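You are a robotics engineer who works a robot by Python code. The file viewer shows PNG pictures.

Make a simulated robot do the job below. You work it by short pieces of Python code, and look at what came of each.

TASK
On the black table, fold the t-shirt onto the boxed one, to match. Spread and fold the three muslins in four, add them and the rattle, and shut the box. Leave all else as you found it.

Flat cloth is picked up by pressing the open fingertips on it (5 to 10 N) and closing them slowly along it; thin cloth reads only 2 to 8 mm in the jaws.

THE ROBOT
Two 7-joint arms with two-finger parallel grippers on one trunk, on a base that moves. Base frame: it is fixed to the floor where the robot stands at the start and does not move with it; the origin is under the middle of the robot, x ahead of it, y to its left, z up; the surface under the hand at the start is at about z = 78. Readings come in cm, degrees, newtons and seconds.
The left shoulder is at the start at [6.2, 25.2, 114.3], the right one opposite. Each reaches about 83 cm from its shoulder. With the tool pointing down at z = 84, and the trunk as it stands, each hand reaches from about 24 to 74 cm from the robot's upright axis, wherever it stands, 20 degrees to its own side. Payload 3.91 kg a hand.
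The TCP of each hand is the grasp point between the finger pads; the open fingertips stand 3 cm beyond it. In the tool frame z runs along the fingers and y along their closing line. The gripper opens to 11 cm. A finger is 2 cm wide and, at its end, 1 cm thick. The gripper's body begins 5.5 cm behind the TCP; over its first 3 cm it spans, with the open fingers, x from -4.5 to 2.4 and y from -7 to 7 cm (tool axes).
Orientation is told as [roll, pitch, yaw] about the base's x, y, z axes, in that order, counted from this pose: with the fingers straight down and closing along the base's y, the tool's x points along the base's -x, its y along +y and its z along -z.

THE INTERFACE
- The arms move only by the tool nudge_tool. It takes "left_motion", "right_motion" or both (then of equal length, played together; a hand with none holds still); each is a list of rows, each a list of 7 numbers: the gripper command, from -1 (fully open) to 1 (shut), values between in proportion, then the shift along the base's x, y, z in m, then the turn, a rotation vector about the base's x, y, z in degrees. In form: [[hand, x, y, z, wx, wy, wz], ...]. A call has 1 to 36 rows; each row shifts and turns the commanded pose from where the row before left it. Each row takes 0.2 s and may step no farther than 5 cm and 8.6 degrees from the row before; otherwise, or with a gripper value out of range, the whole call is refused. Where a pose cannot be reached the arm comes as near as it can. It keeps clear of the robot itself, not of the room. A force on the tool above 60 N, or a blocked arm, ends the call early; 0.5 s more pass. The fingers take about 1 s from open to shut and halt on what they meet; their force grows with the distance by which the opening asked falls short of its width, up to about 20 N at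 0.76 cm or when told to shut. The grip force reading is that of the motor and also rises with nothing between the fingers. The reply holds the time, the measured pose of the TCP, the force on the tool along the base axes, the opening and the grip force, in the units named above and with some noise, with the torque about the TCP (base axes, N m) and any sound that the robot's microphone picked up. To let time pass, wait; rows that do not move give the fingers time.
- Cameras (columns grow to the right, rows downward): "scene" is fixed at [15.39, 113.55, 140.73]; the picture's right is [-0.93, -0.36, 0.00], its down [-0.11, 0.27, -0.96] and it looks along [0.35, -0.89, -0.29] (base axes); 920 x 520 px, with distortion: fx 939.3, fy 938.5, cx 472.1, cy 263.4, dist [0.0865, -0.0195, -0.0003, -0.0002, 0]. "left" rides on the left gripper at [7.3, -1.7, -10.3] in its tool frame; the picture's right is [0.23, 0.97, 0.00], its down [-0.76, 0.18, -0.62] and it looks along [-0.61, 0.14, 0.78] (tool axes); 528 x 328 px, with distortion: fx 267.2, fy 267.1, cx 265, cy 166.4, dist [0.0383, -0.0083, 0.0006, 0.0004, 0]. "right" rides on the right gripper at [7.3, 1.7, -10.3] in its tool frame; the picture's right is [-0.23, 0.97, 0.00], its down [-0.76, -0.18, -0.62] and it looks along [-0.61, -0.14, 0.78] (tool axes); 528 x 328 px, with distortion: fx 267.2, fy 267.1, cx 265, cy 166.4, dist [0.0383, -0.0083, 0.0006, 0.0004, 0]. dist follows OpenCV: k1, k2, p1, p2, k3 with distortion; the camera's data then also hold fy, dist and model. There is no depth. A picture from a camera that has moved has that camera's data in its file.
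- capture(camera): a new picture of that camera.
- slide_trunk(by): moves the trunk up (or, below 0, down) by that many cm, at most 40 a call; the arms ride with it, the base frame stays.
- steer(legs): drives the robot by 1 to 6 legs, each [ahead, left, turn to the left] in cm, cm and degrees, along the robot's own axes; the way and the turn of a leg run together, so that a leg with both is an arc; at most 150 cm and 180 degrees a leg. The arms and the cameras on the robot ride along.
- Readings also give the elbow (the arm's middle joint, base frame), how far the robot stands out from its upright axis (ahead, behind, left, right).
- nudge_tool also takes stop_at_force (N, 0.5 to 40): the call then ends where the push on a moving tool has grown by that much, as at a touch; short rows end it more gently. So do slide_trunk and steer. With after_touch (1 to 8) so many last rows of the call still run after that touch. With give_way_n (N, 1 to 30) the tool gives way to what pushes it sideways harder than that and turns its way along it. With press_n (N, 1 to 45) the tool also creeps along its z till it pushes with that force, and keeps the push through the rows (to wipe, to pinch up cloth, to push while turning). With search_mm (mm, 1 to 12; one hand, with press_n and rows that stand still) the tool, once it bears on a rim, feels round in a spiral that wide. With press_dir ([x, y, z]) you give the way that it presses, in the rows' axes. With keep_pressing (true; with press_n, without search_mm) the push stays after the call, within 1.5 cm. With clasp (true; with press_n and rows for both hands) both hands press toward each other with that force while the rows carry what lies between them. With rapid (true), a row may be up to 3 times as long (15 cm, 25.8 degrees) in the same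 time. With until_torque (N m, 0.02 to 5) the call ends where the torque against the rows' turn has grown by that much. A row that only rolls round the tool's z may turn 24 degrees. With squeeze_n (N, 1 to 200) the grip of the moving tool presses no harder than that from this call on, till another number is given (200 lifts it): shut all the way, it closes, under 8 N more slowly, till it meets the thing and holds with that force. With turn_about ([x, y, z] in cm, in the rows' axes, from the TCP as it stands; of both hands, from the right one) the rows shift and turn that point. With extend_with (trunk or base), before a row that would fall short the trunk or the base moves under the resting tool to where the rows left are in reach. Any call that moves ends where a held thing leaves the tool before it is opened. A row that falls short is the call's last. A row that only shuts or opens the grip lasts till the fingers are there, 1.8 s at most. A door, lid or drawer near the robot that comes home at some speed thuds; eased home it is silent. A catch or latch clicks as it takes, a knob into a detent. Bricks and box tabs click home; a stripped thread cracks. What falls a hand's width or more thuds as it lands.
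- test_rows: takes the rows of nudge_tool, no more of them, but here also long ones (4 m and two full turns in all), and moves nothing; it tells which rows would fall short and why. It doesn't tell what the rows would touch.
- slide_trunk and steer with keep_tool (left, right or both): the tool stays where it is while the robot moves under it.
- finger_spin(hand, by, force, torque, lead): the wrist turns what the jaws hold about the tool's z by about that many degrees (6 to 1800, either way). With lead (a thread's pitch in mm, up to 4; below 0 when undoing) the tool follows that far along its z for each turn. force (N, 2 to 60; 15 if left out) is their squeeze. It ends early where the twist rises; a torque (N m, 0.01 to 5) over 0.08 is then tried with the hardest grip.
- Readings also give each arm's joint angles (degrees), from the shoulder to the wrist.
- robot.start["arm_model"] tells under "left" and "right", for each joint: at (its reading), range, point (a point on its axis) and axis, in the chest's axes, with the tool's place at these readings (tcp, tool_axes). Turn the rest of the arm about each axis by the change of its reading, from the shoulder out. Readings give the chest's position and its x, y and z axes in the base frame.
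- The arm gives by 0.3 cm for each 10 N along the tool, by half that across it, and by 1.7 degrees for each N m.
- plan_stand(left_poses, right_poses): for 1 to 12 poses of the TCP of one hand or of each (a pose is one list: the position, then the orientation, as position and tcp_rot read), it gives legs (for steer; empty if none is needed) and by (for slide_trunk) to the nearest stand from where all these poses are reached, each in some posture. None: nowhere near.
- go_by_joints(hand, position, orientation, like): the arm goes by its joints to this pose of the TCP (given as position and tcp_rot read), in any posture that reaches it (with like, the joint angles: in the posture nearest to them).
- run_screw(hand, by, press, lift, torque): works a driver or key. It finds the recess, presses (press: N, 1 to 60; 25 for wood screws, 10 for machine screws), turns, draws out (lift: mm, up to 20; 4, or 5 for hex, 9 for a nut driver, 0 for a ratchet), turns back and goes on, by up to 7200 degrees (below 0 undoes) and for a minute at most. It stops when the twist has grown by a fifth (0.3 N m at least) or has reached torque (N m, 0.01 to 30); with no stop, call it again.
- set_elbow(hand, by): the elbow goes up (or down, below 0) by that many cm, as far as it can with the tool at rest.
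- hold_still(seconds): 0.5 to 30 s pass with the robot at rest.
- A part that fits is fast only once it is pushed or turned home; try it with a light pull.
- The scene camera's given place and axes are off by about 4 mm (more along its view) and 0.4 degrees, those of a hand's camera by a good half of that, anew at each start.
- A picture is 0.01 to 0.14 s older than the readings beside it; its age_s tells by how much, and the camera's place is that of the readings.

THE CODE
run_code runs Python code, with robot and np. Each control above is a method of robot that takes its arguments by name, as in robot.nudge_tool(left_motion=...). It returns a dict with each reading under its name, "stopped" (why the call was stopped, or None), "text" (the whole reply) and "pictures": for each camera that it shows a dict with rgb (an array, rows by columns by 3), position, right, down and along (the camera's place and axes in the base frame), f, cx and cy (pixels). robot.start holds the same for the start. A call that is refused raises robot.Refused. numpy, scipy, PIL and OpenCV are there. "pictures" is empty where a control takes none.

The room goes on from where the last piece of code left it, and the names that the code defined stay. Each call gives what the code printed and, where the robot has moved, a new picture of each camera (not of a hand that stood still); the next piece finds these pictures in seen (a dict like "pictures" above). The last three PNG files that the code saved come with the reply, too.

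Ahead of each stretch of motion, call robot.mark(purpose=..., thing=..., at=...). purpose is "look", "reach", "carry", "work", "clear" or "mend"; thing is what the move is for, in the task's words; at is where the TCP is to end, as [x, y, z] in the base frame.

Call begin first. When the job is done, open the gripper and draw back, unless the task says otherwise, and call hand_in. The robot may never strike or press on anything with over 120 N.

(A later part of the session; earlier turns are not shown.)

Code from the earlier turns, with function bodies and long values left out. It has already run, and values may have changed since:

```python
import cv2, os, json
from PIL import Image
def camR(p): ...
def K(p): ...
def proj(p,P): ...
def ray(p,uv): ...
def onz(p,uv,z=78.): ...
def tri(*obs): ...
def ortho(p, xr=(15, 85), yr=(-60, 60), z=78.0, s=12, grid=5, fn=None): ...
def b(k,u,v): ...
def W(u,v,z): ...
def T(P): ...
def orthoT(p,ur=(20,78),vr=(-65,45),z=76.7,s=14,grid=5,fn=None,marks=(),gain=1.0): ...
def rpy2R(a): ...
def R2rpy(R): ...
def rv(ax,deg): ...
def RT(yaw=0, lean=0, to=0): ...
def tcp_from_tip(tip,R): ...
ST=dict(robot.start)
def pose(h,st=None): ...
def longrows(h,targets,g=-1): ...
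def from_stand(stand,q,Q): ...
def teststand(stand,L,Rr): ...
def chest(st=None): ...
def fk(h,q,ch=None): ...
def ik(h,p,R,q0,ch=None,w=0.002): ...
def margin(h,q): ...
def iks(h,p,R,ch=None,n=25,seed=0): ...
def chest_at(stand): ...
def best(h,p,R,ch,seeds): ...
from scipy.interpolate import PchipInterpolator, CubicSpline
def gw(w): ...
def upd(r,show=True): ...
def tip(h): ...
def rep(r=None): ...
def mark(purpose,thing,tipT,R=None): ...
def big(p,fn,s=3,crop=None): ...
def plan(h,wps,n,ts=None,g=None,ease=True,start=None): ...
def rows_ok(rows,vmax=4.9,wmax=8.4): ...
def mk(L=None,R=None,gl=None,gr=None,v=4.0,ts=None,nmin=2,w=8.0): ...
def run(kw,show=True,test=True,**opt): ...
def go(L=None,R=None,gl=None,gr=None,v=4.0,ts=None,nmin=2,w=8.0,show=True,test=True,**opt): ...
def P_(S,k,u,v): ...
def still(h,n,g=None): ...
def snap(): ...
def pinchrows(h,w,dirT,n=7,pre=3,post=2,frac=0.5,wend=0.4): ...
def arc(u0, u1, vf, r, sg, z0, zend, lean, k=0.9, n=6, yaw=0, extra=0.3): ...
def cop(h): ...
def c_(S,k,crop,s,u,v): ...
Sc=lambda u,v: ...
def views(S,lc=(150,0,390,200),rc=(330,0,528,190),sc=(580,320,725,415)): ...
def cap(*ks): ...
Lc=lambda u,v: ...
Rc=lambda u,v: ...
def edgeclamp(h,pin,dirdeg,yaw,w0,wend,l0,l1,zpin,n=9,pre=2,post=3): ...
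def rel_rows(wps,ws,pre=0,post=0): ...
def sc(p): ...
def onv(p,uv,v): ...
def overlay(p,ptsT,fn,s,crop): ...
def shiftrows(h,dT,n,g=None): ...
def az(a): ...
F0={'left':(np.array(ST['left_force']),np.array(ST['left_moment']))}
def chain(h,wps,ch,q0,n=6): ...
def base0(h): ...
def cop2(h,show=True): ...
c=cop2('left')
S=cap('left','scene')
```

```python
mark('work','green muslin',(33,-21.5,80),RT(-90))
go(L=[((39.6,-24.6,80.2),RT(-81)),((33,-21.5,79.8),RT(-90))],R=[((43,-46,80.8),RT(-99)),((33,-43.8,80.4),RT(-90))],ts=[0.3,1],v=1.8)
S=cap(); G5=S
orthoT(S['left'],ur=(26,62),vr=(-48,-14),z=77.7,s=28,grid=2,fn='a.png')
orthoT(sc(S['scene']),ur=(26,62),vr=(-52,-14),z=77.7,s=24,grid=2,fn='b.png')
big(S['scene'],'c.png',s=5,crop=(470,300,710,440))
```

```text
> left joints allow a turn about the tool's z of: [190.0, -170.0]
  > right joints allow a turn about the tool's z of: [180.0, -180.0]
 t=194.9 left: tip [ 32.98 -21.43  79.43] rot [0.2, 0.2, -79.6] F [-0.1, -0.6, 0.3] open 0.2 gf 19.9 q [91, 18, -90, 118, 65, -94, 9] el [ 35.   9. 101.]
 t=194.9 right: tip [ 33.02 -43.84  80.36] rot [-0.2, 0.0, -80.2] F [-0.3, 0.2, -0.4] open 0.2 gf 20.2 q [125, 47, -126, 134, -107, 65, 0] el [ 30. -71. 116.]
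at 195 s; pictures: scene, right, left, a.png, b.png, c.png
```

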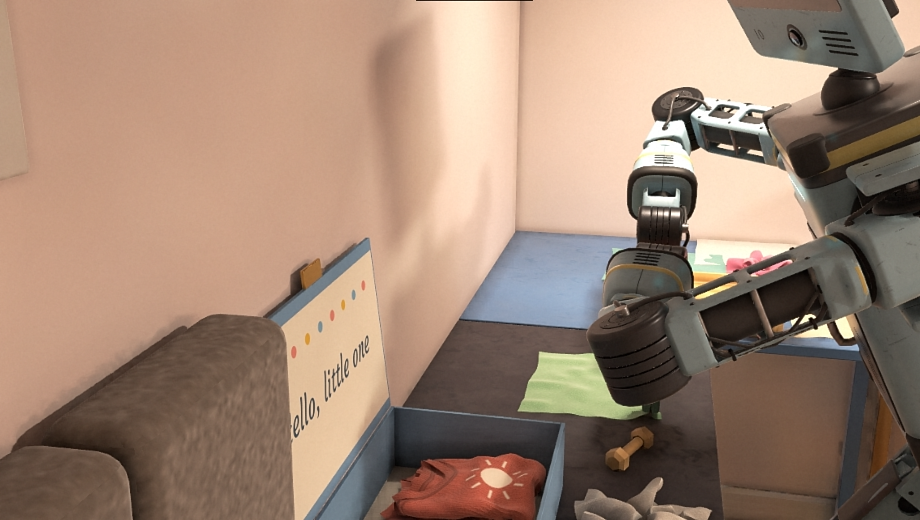

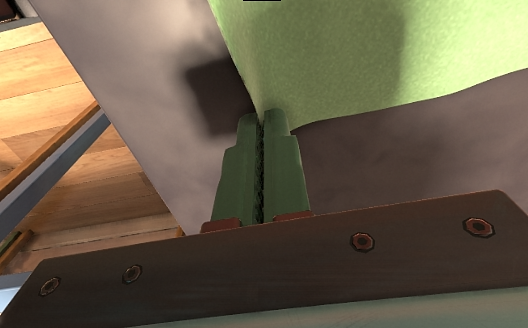

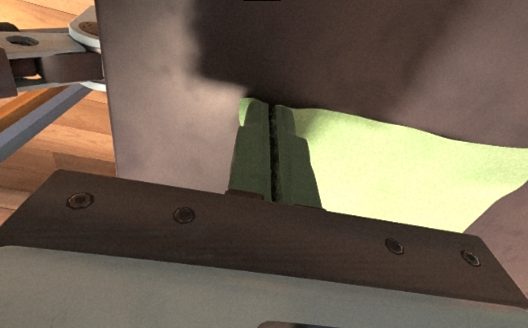

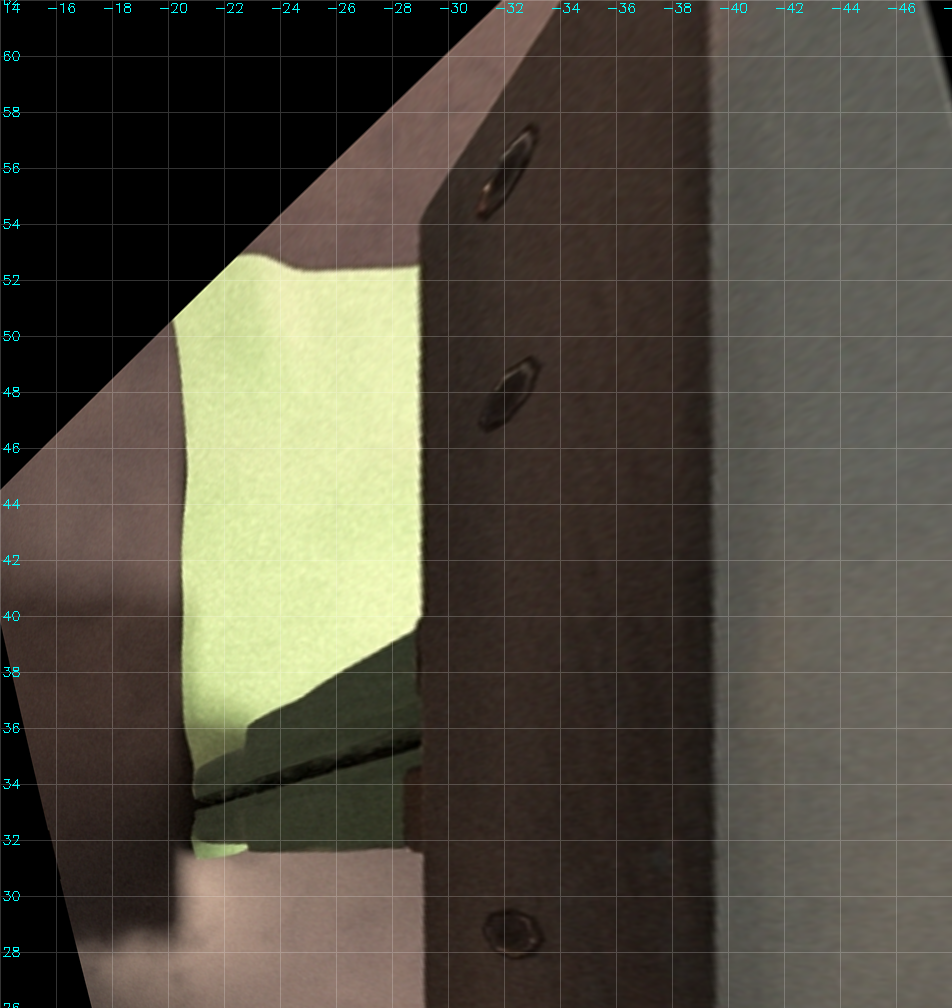

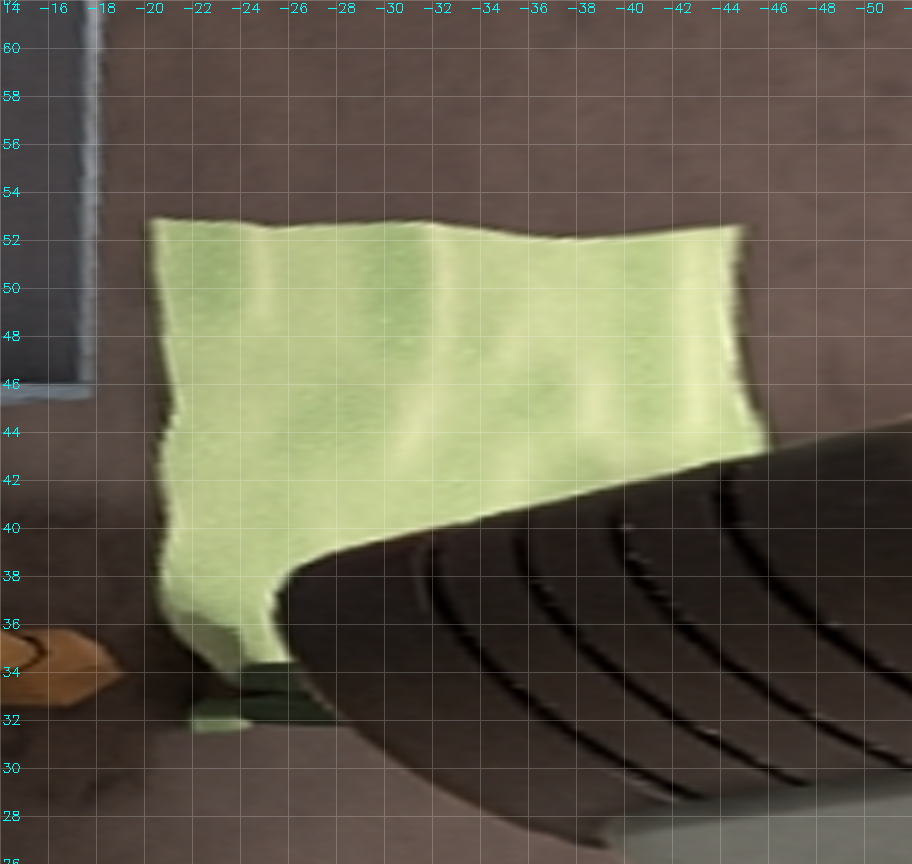

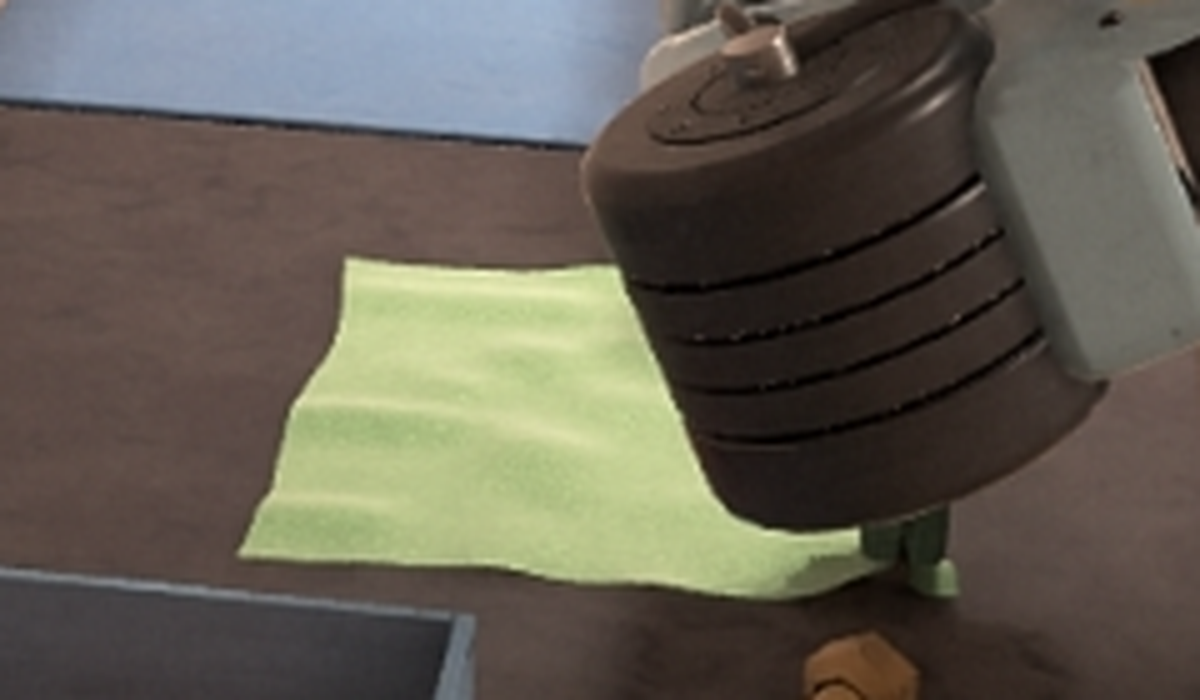

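```python
def foldarc(v,z0,u0=33.0,u1=47.3,H=8.0,zend=2.6,lean=30,yaw=-90):
    fr=[(0.10,0.62*H,0.0),(0.32,0.95*H,0.15),(0.58,H,0.5),(0.83,0.72*H,0.85),(1,zend,1)]
    return [((u0+(u1-u0)*a,v,z0+h),RT(yaw,lean*l,180)) for a,h,l in fr]
ch=chest()
for ln in (20,30):
    chain('left',foldarc(-21.5,77.6,lean=ln)+[((53,-21.5,87),RT(-90,ln*0.6,180))],ch,ST['left_joint angles'],n=3)
    chain('right',foldarc(-43.8,78.2,lean=ln)+[((53,-43.8,87),RT(-90,ln*0.6,180))],ch,ST['right_joint angles'],n=3)
```

```text
left [ 34.4 -21.5  82.6] err 0.00 marg 19 j 6 [ 94  18 -87 118  70 -96   8] el [ 36.   9. 102.]
left [ 37.6 -21.5  85.2] err 0.00 marg 18 j 6 [ 97  18 -83 111  77 -97   1] el [ 36.   9. 104.]
left [ 41.3 -21.5  85.6] err 0.00 marg 17 j 6 [ 98  16 -80  98  83 -98  -9] el [ 37.   8. 105.]
left [ 44.9 -21.5  83.4] err 0.00 marg 16 j 6 [ 97  12 -80  82  87 -99 -21] el [ 37.   6. 104.]
left [ 47.3 -21.5  80.2] err 0.00 marg 17 j 6 [ 96   8 -81  69  87 -98 -30] el [ 37.   3. 103.]
left [ 53.  -21.5  87. ] err 0.00 marg 16 j 6 [104   6 -79  64  85 -99 -33] el [ 38.   2. 108.]
right [ 34.4 -43.8  83.2] err 0.00 marg 10 j 4 [ 128   47 -124  134 -101   67   -4] el [ 30. -72. 118.]
right [ 37.6 -43.8  85.8] err 0.00 marg 17 j 4 [ 131   46 -120  127  -90   69  -13] el [ 30. -71. 119.]
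right [ 41.3 -43.8  86.2] err 0.00 marg 29 j 3 [ 129   43 -118  113  -79   73  -25] el [ 32. -69. 119.]
right [ 44.9 -43.8  84. ] err 0.00 marg 30 j 3 [ 124   37 -117   97  -72   77  -36] el [ 34. -66. 117.]
right [ 47.3 -43.8  80.8] err 0.00 marg 31 j 3 [ 118   32 -116   85  -70   78  -43] el [ 35. -64. 114.]
right [ 53.  -43.8  87. ] err 0.00 marg 33 j 3 [ 125   31 -114   81  -70   80  -45] el [ 35. -63. 117.]
left [ 34.4 -21.5  82.6] err 0.00 marg 19 j 6 [ 94  18 -87 118  70 -96   8] el [ 36.   9. 102.]
left [ 37.6 -21.5  85.2] err 0.00 marg 18 j 6 [ 97  18 -83 110  78 -97   0] el [ 36.   9. 104.]
left [ 41.3 -21.5  85.6] err 0.00 marg 15 j 6 [  98   15  -80   94   87 -100  -12] el [ 37.   8. 104.]
left [ 44.9 -21.5  83.4] err 0.00 marg 12 j 6 [  97    9  -79   72   92 -103  -26] el [ 37.   4. 104.]
left [ 47.3 -21.5  80.2] err 0.00 marg 11 j 6 [  96    3  -80   54   92 -104  -37] el [ 37.   0. 103.]
left [ 53.  -21.5  87. ] err 0.00 marg 12 j 6 [ 104    3  -79   55   89 -103  -37] el [ 38.   1. 108.]
right [ 34.4 -43.8  83.2] err 0.00 marg 10 j 4 [ 128   47 -124  134 -101   67   -4] el [ 30. -72. 118.]
right [ 37.6 -43.8  85.8] err 0.00 marg 19 j 4 [ 131   46 -120  125  -88   70  -15] el [ 30. -71. 119.]
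right [ 41.3 -43.8  86.2] err 0.00 marg 30 j 3 [ 128   41 -117  108  -74   76  -29] el [ 32. -69. 118.]
right [ 44.9 -43.8  84. ] err 0.00 marg 31 j 6 [ 121   33 -115   88  -65   84  -42] el [ 35. -65. 115.]
right [ 47.3 -43.8  80.8] err 0.00 marg 28 j 6 [ 115   27 -115   73  -62   87  -50] el [ 36. -61. 112.]
right [ 53.  -43.8  87. ] err 0.00 marg 29 j 6 [ 123   28 -113   73  -66   86  -49] el [ 36. -62. 117.]
at 195 s; pictures: none, as the robot has not moved
```

```python
from scipy.optimize import minimize
def strip(path,s=20.0,c=2.2,N=40):
    ds=s/N; th=np.zeros(N); th[-6:]=np.linspace(0.1,1.2,6); out=[]
    for (d,h,ang) in path:   # d: distance from the fixed far end, h: height, ang: tangent at the grip (90 = straight up)
        def E(t,k=30.):
            z=np.cumsum(np.sin(t))*ds; x=np.cumsum(np.cos(t))*ds
            dt=np.diff(np.r_[0,t,np.radians(ang)]); wt=np.ones(N+1); wt[-1]=2
            e=0.5*c**3*np.sum(wt*dt**2)/ds+ds*z.sum()+0.5*k*ds*np.sum(np.minimum(z,0)**2)+0.5*200*((x[-1]-d)**2+(z[-1]-h)**2)
            gz=ds+k*ds*np.minimum(z,0); gz[-1]+=200*(z[-1]-h)
            g=c**3*((wt*dt)[:-1]-(wt*dt)[1:])/ds+np.cumsum(gz[::-1])[::-1]*np.cos(t)*ds-200*(x[-1]-d)*np.sin(t)*ds
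            return e,g
        th=minimize(E,th,jac=True,method='L-BFGS-B',options=dict(maxiter=5000,ftol=1e-14,gtol=1e-7)).x
        z=np.cumsum(np.sin(th))*ds; x=np.cumsum(np.cos(th))*ds
        fx=-200*(x[-1]-d); fz=-200*(z[-1]-h); out.append((x,z,fx,s-fz))
    return out
def showstrip(outs,fn):
    im=np.full((300*len(outs),900,3),255,np.uint8)
    for j,o in enumerate(outs):
        for x,z,fx,n in o:
            pts=np.c_[60+np.r_[0,x]*22,300*j+280-np.r_[0,z]*22].astype(np.int32); cv2.polylines(im,[pts],False,(0,0,0),1,cv2.LINE_AA)
        print([round(fx/n,2) for x,z,fx,n in o])
    Image.fromarray(im).save(fn)
def P2(H,lean,zend=2.6,u1=47.3):
    a=np.array([(0,1.9,0),(0.10,0.62*H,0.0),(0.32,0.95*H,0.15),(0.58,H,0.5),(0.83,0.72*H,0.85),(1,zend,1)])
    b=PchipInterpolator(np.arange(6),a)(np.linspace(0,5,11))
    return [(52.5-(33+(u1-33)*x),h,90+lean*l) for x,h,l in b]
showstrip([strip(P2(8,30)),strip(P2(9.5,30,3.5)),strip(P2(9.5,30,3.5),c=1.5)],'a.png')
```

```text
[np.float64(1.48), np.float64(1.41), np.float64(0.84), np.float64(0.44), np.float64(0.12), np.float64(-0.05), np.float64(-0.12), np.float64(-0.14), np.float64(-0.12), np.float64(-0.08), np.float64(-0.02)]
[np.float64(1.48), np.float64(2.44), np.float64(2.15), np.float64(1.38), np.float64(0.54), np.float64(0.1), np.float64(-0.06), np.float64(-0.14), np.float64(-0.13), np.float64(-0.1), np.float64(-0.05)]
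[np.float64(0.83), np.float64(1.63), np.float64(1.64), np.float64(1.19), np.float64(0.52), np.float64(0.13), np.float64(-0.02), np.float64(-0.1), np.float64(-0.1), np.float64(-0.07), np.float64(0.02)]
at 195 s; pictures: a.png
```

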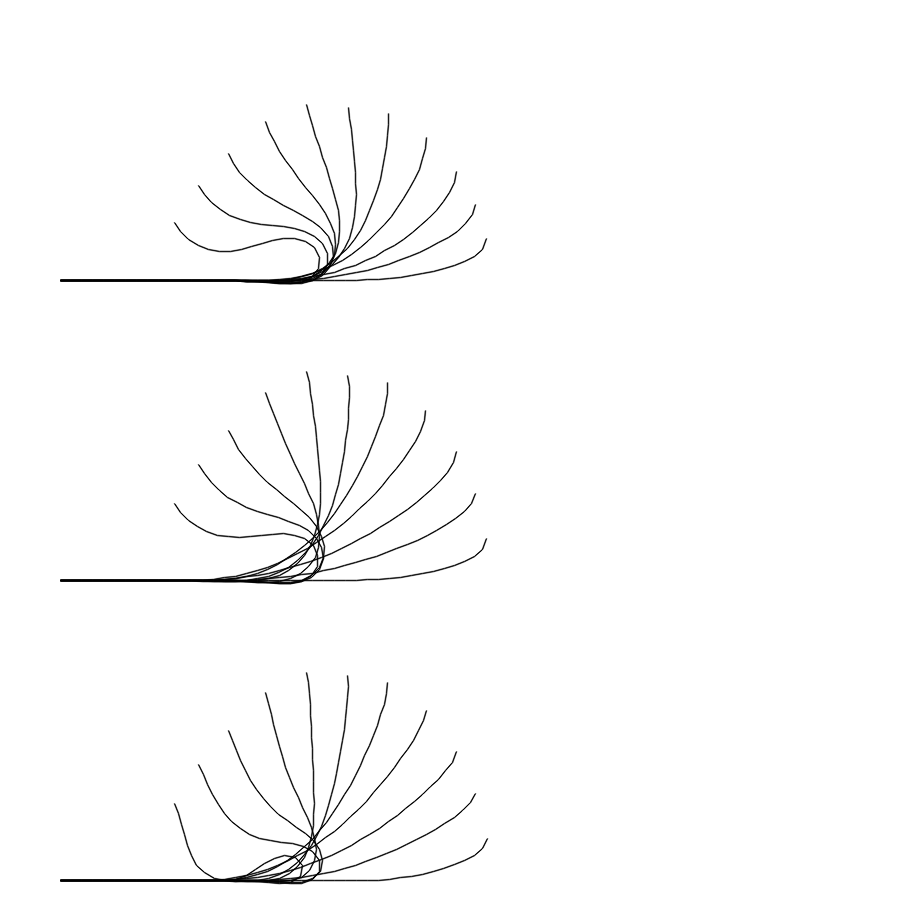

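```python
def foldarc(v,z0,u0=33.0,u1=46.9,H=8.0,zend=2.5,lean=30,yaw=-90):
    fr=[(0.13,0.60*H,0.0),(0.35,0.93*H,0.15),(0.60,H,0.5),(0.84,0.72*H,0.85),(1,zend,1)]
    return [((u0+(u1-u0)*a,v,z0+h),RT(yaw,lean*l,180)) for a,h,l in fr]
mark('work','green muslin',(46.9,-21.4,80.1),RT(-90,30,180))
go(L=foldarc(-21.4,77.6),R=foldarc(-43.7,78.2),v=1.8)
S=cap(); G6=S
orthoT(S['left'],ur=(36,58),vr=(-36,-14),z=77.7,s=40,grid=1,fn='a.png')
orthoT(S['right'],ur=(36,58),vr=(-54,-32),z=78.3,s=40,grid=1,fn='b.png')
big(S['scene'],'c.png',s=6,crop=(480,310,660,440))
```

```text
> left joints allow a turn about the tool's z of: [130.0, -210.0]
  > right joints allow a turn about the tool's z of: [230.0, -120.0]
 t=198.9 left: tip [ 46.96 -21.38  80.04] rot [-30.1, 0.0, -80.0] F [-0.3, -0.1, 0.2] open 0.22 gf 20.1 q [95, 4, -81, 56, 92, -104, -37] el [ 37.   1. 103.]
 t=198.9 right: tip [ 46.89 -43.67  80.68] rot [-30.0, -0.1, -79.9] F [-0.2, 0.1, -0.6] open 0.2 gf 19.6 q [116, 27, -116, 74, -62, 86, -50] el [ 36. -61. 113.]
at 199 s; pictures: scene, right, left, a.png, b.png, c.png
```

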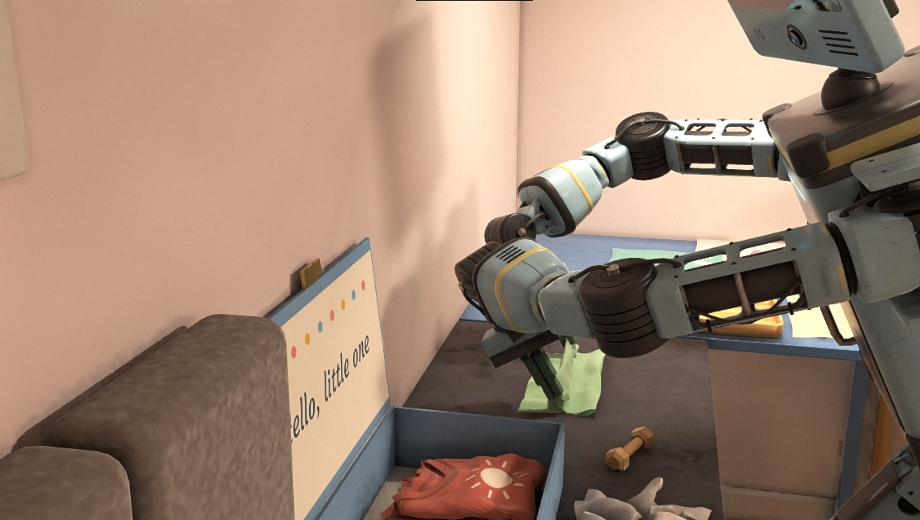

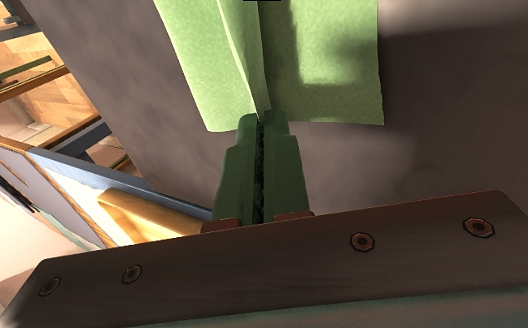

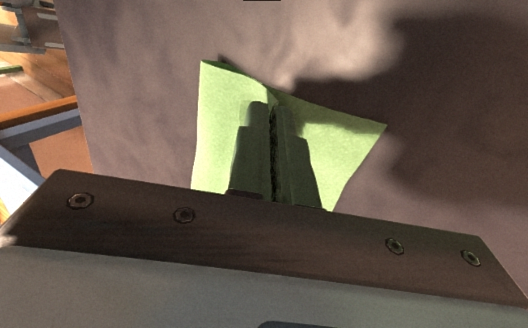

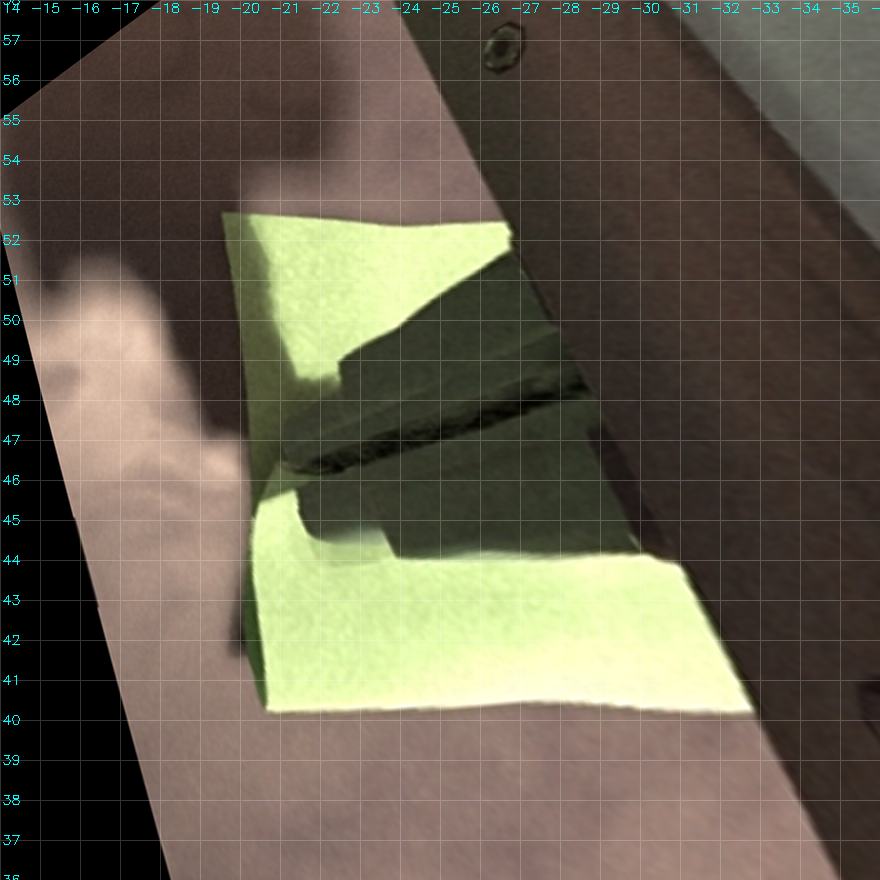

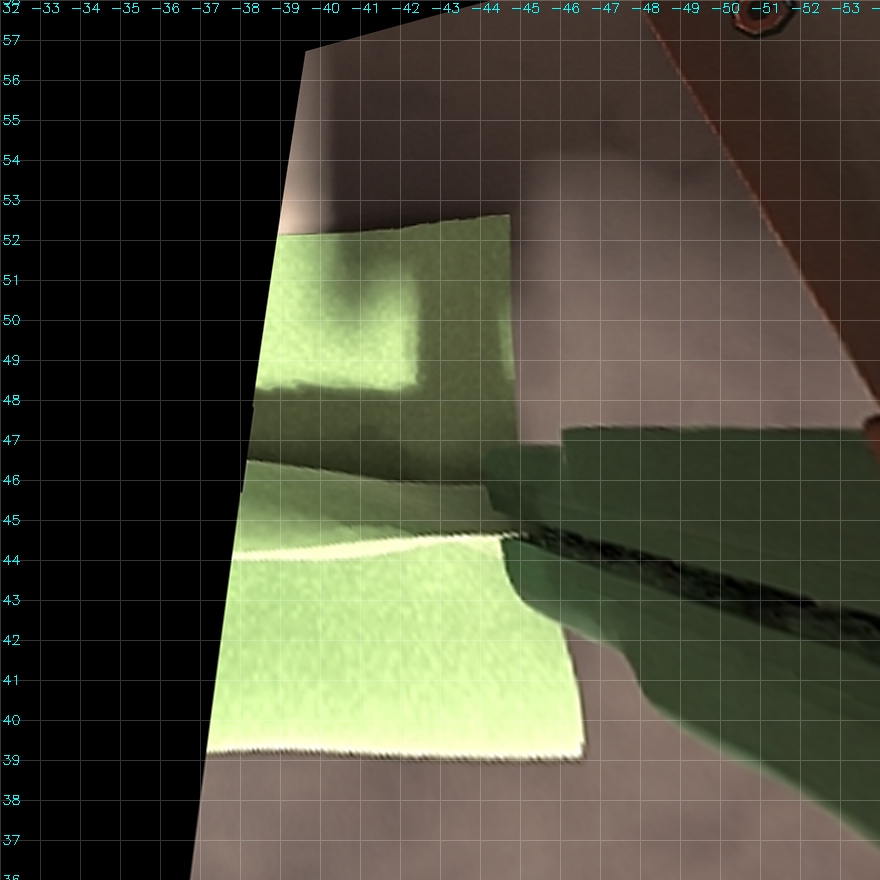

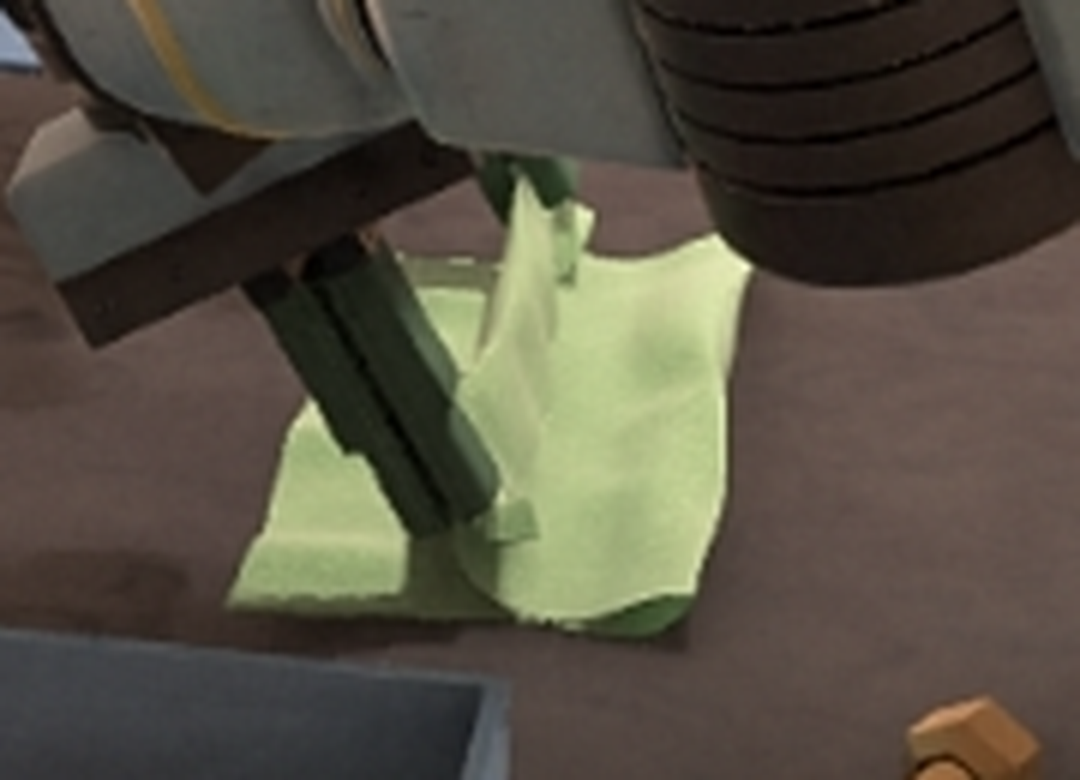

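```python
def strokeout(v,z0,u=46.9,yaw=-90):
    return [((u+0.6,v,z0+1.1),RT(yaw,12,180)),((u+3,v,z0+0.75),RT(yaw,2,180)),((u+7.3,v,z0+0.8),RT(yaw)),((u+8,v,z0+7),RT(yaw))]
mark('clear','green muslin',(54.9,-21.4,84.6),RT(-90))
go(L=strokeout(-21.4,77.6),R=strokeout(-43.7,78.2),ts=[0.28,0.48,0.76,1],gl=[(0,0),(0.25,3.5),(1,3.5)],gr=[(0,0),(0.25,3.5),(1,3.5)],nmin=15,v=3)
S=cap(); G7=S
orthoT(S['left'],ur=(36,58),vr=(-36,-14),z=77.7,s=40,grid=1,fn='a.png')
orthoT(S['right'],ur=(36,58),vr=(-54,-32),z=78.3,s=40,grid=1,fn='b.png')
big(S['scene'],'c.png',s=6,crop=(480,310,660,440))
```

```text
> left joints allow a turn about the tool's z of: [140.0, -210.0]
  > right joints allow a turn about the tool's z of: [220.0, -130.0]
 t=202.3 left: tip [ 54.88 -21.4   84.69] rot [0.0, 0.1, -80.1] F [-0.4, -0.2, 0.0] open 3.54 gf 0.1 q [103, 10, -83, 73, 76, -91, -28] el [ 38.   4. 107.]
 t=202.3 right: tip [ 54.99 -43.68  85.21] rot [-0.1, 0.3, -80.2] F [-0.3, 0.0, -0.7] open 3.49 gf 0.0 q [126, 33, -118, 88, -80, 68, -38] el [ 35. -64. 118.]
at 202 s; pictures: scene, right, left, a.png, b.png, c.png
```

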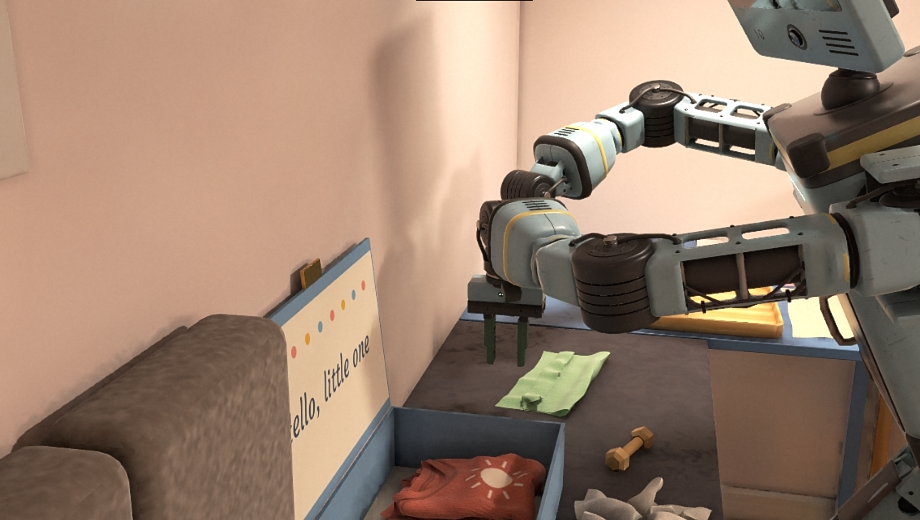

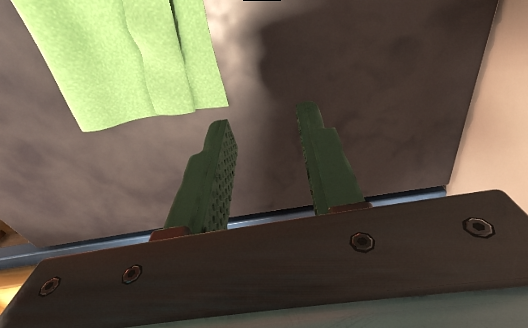

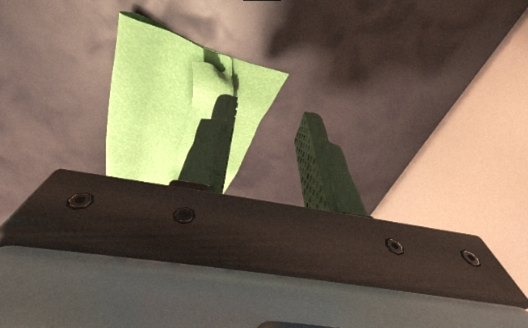

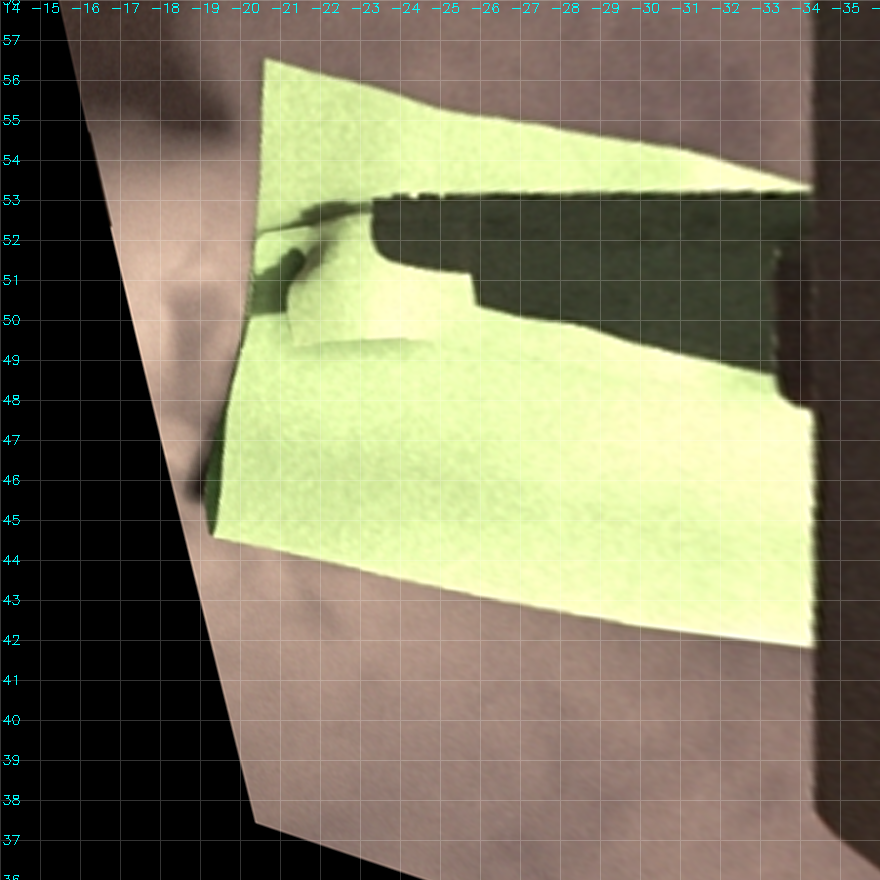

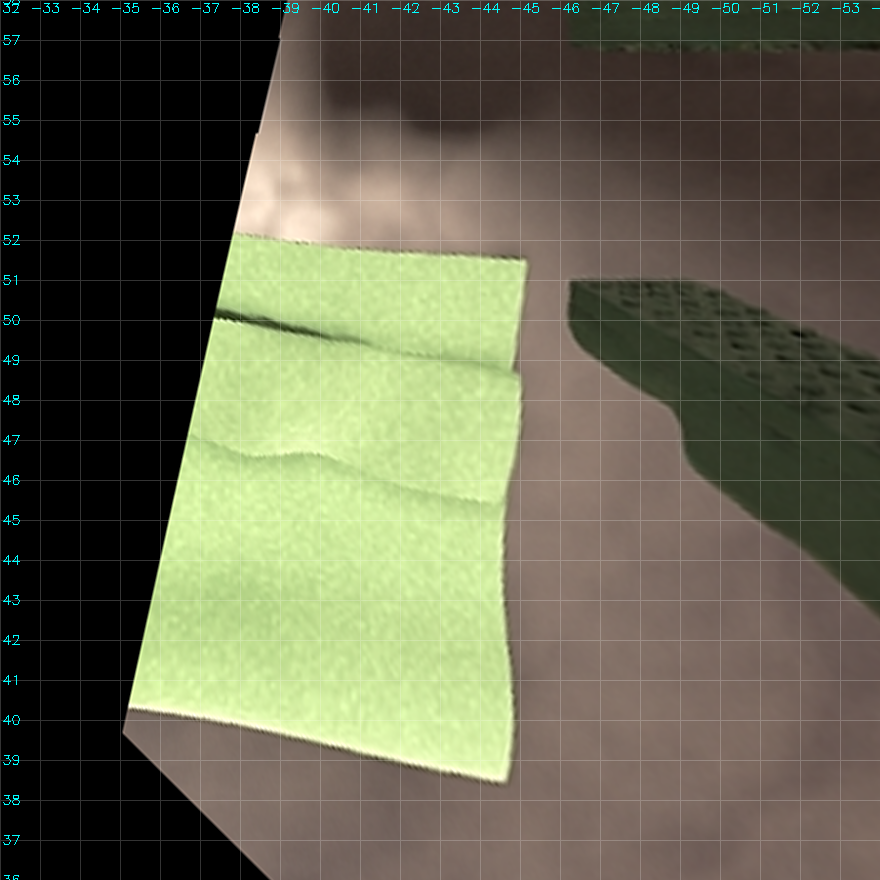

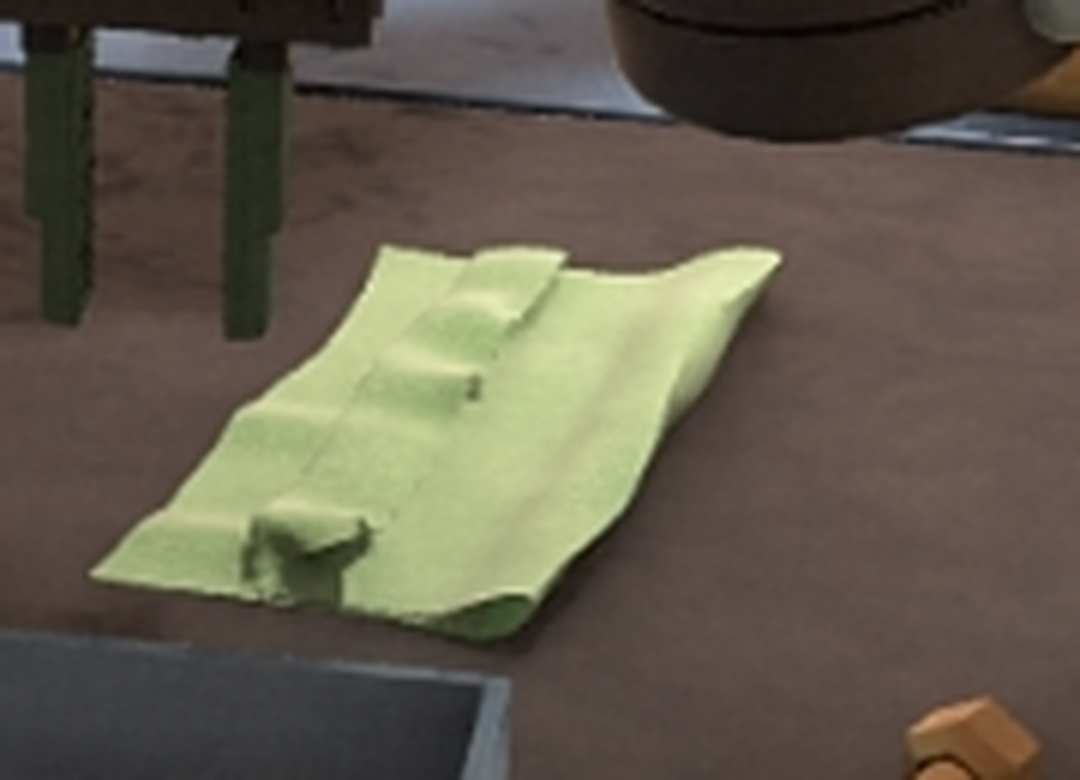

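```python
mark('mend','green muslin',(47.0,-21.0,77.8),RT(-102))
go(L=[((47.0,-21.0,82.5),RT(-102))],R=[((41.9,-43.4,83.1),RT(-100))],gl=3.0,gr=3.0,v=3,nmin=5)
S=cap(); G8=S
orthoT(S['left'],ur=(40,56),vr=(-30,-14),z=78.0,s=55,grid=1,fn='a.png')
orthoT(S['right'],ur=(34,50),vr=(-52,-36),z=78.6,s=55,grid=1,fn='b.png')
big(S['scene'],'c.png',s=6,crop=(480,310,660,440))
```

```text
> left joints allow a turn about the tool's z of: [140.0, -210.0]
  > right joints allow a turn about the tool's z of: [170.0, -160.0]
 t=204.3 left: tip [ 46.99 -21.07  82.44] rot [0.2, 0.0, -91.8] F [-0.2, -0.2, 0.4] open 3.03 gf 0.0 q [99, 16, -86, 93, 73, -90, -26] el [ 37.   8. 105.]
 t=204.3 right: tip [ 41.86 -43.47  83.09] rot [0.4, -0.2, -89.5] F [-0.3, 0.0, -0.5] open 2.99 gf 0.1 q [129, 42, -123, 119, -94, 64, -6] el [ 32. -69. 119.]
at 204 s; pictures: scene, right, left, a.png, b.png, c.png
```

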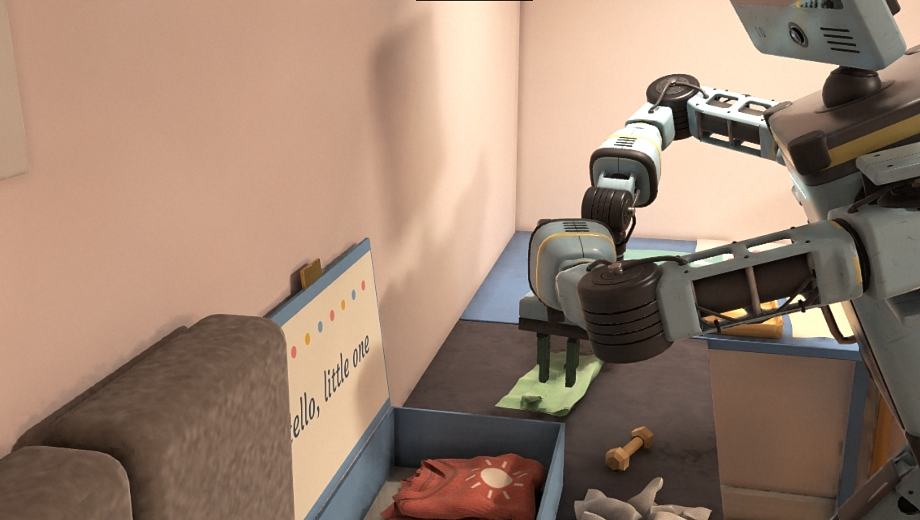

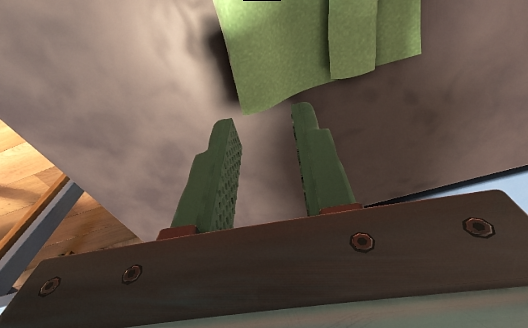

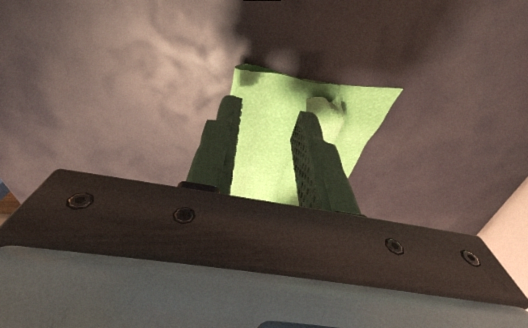

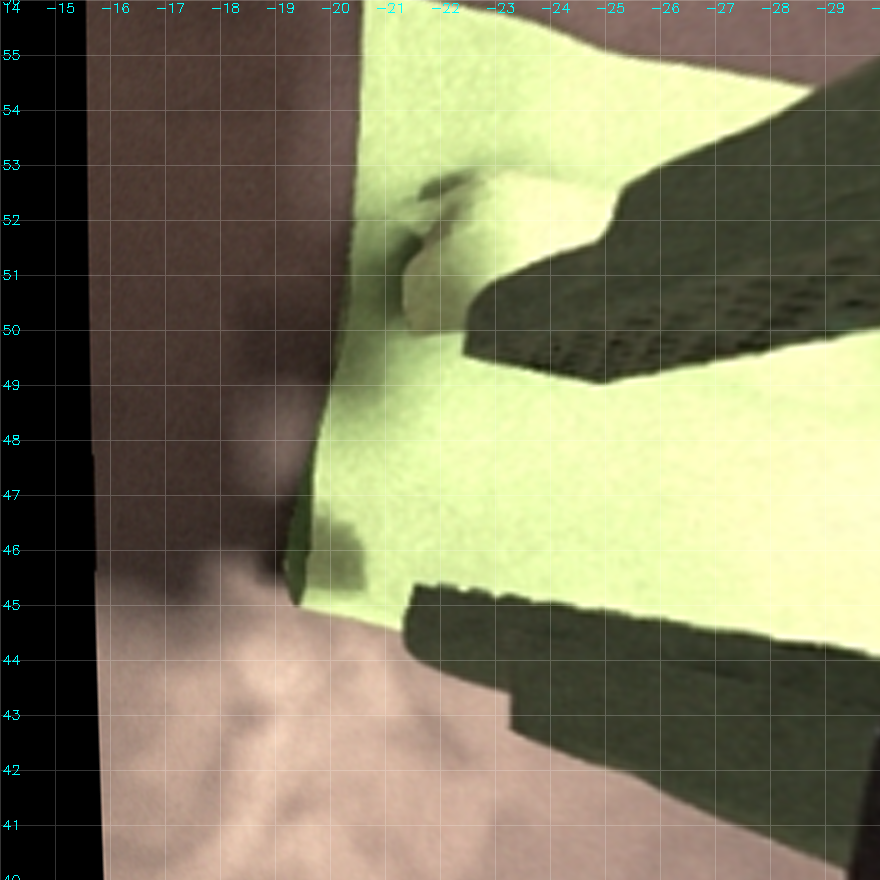

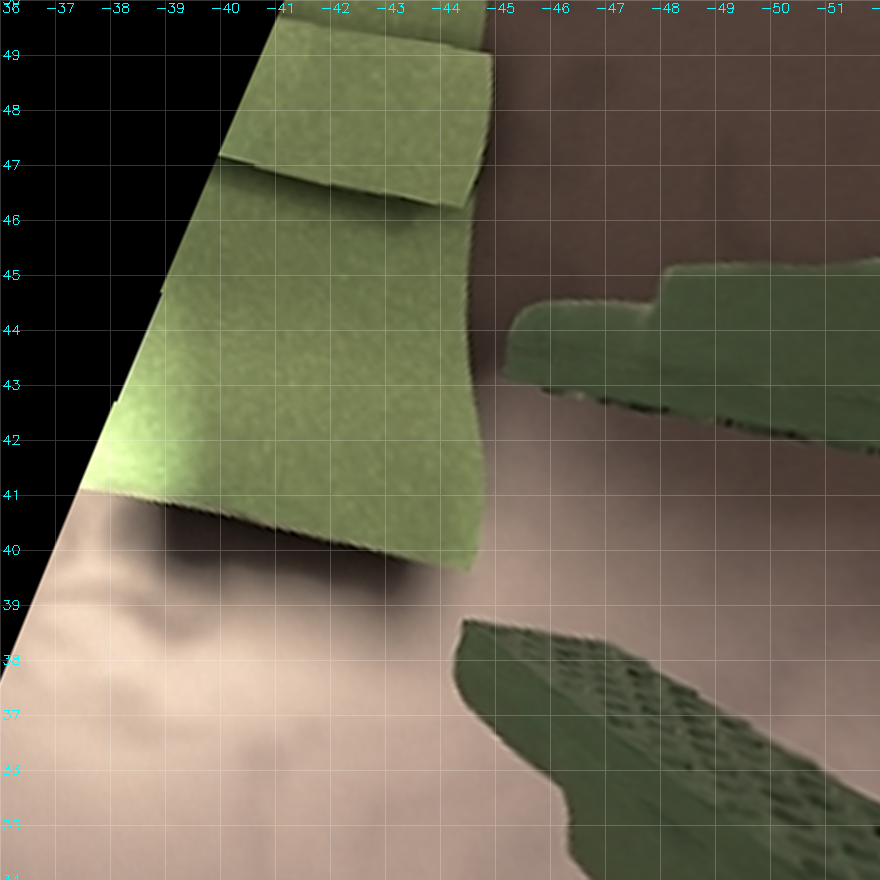

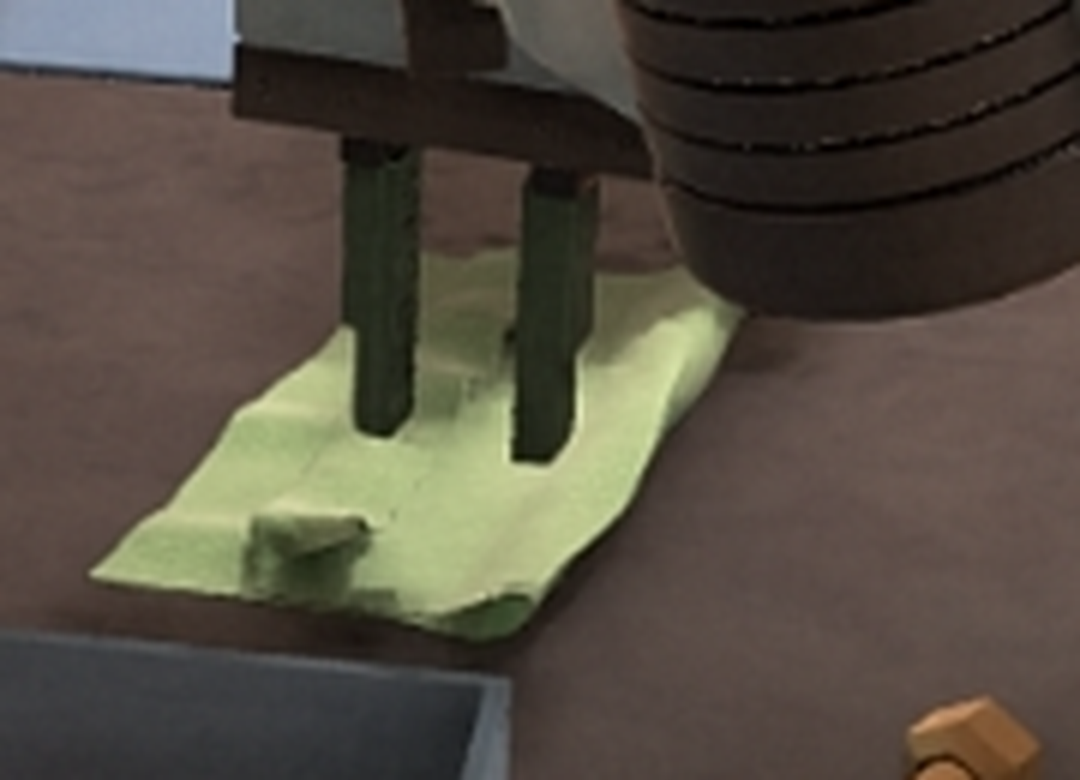

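```python
def opix(p,px,py,ur,vr,z,s):
    "pixel of the camera picture under a pixel of an ortho picture"
    return (p,tuple(proj(p,W(ur[1]-(py+.5)/s,vr[1]-(px+.5)/s,z))))
def triT(*o):
    X,e=tri(*o); return T(X).round(2),np.round(e,2)
print('L fold',triT(opix(G7['left'],213,536,(36,58),(-36,-14),77.7,40),opix(G8['left'],299,608,(40,56),(-30,-14),78,55)))
print('L hem edge',triT(opix(G7['left'],296,345,(36,58),(-36,-14),77.7,40),opix(G8['left'],412,336,(40,56),(-30,-14),78,55)))
print('R fold',triT(opix(G7['right'],506,783,(36,58),(-54,-32),78.3,40),opix(G8['right'],470,571,(34,50),(-52,-36),78.6,55)))
print('R hem edge',triT(opix(G7['right'],497,503,(36,58),(-54,-32),78.3,40),opix(G8['right'],463,207,(34,50),(-52,-36),78.6,55)))
print('R hem fold',triT(opix(G7['right'],519,375,(36,58),(-54,-32),78.3,40),opix(G8['right'],491,56,(34,50),(-52,-36),78.6,55)))
```

```text
L fold (array([ 45.03, -19.11,  78.8 ]), array([0.06, 0.06]))
L hem edge (array([ 49.65, -20.87,  79.31]), array([0.04, 0.04]))
R fold (array([ 40.01, -43.92,  80.06]), array([0.03, 0.03]))
R hem edge (array([ 46.14, -43.95,  79.61]), array([0.03, 0.03]))
R hem fold (array([ 48.88, -44.73,  78.98]), array([0.02, 0.02]))
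at 204 s; pictures: none, as the robot has not moved
```

```python
wl,wsl=edgeclamp('left',(47.28,-21.02),-12,-102,3.6,0.3,2.5,8,77.8,n=8)
wr,wsr=edgeclamp('right',(42.6,-43.1),-10,-100,3.6,0.3,2.5,8,78.45,n=8)
up=lambda w,d:((w[0][0],w[0][1],w[0][2]+d),w[1])
go(L=[up(wl[0],0.6)],R=[up(wr[0],0.6)],gl=3.6,gr=3.6,v=1.6,nmin=4,show=False)
run({'left_motion':rel_rows(wl,wsl,4,3),'right_motion':rel_rows(wr,wsr,4,3)},test=False,press_n=5)
S=cap(); big(S['left'],'a.png',s=4,crop=(150,20,450,220)); big(S['right'],'b.png',s=4,crop=(150,0,450,200)); big(S['scene'],'c.png',s=6,crop=(480,310,660,440))
```

```text
> left joints allow a turn about the tool's z of: [160.0, -240.0]
  > right joints allow a turn about the tool's z of: [180.0, -180.0]
 t=213.6 left: tip [ 47.05 -21.01  77.68] rot [7.7, 0.1, -92.3] F [-1.5, -0.7, 3.5] open 0.24 gf 7.6 q [95, 18, -90, 97, 62, -83, -22] el [ 36.   9. 103.]
 t=213.6 right: tip [ 42.31 -43.01  78.28] rot [7.7, 0.2, -90.3] F [-3.3, -0.8, 5.1] open 0.31 gf 4.0 q [123, 40, -126, 120, -110, 61, 6] el [ 33. -68. 116.]
at 214 s; pictures: scene, right, left, a.png, b.png, c.png
```

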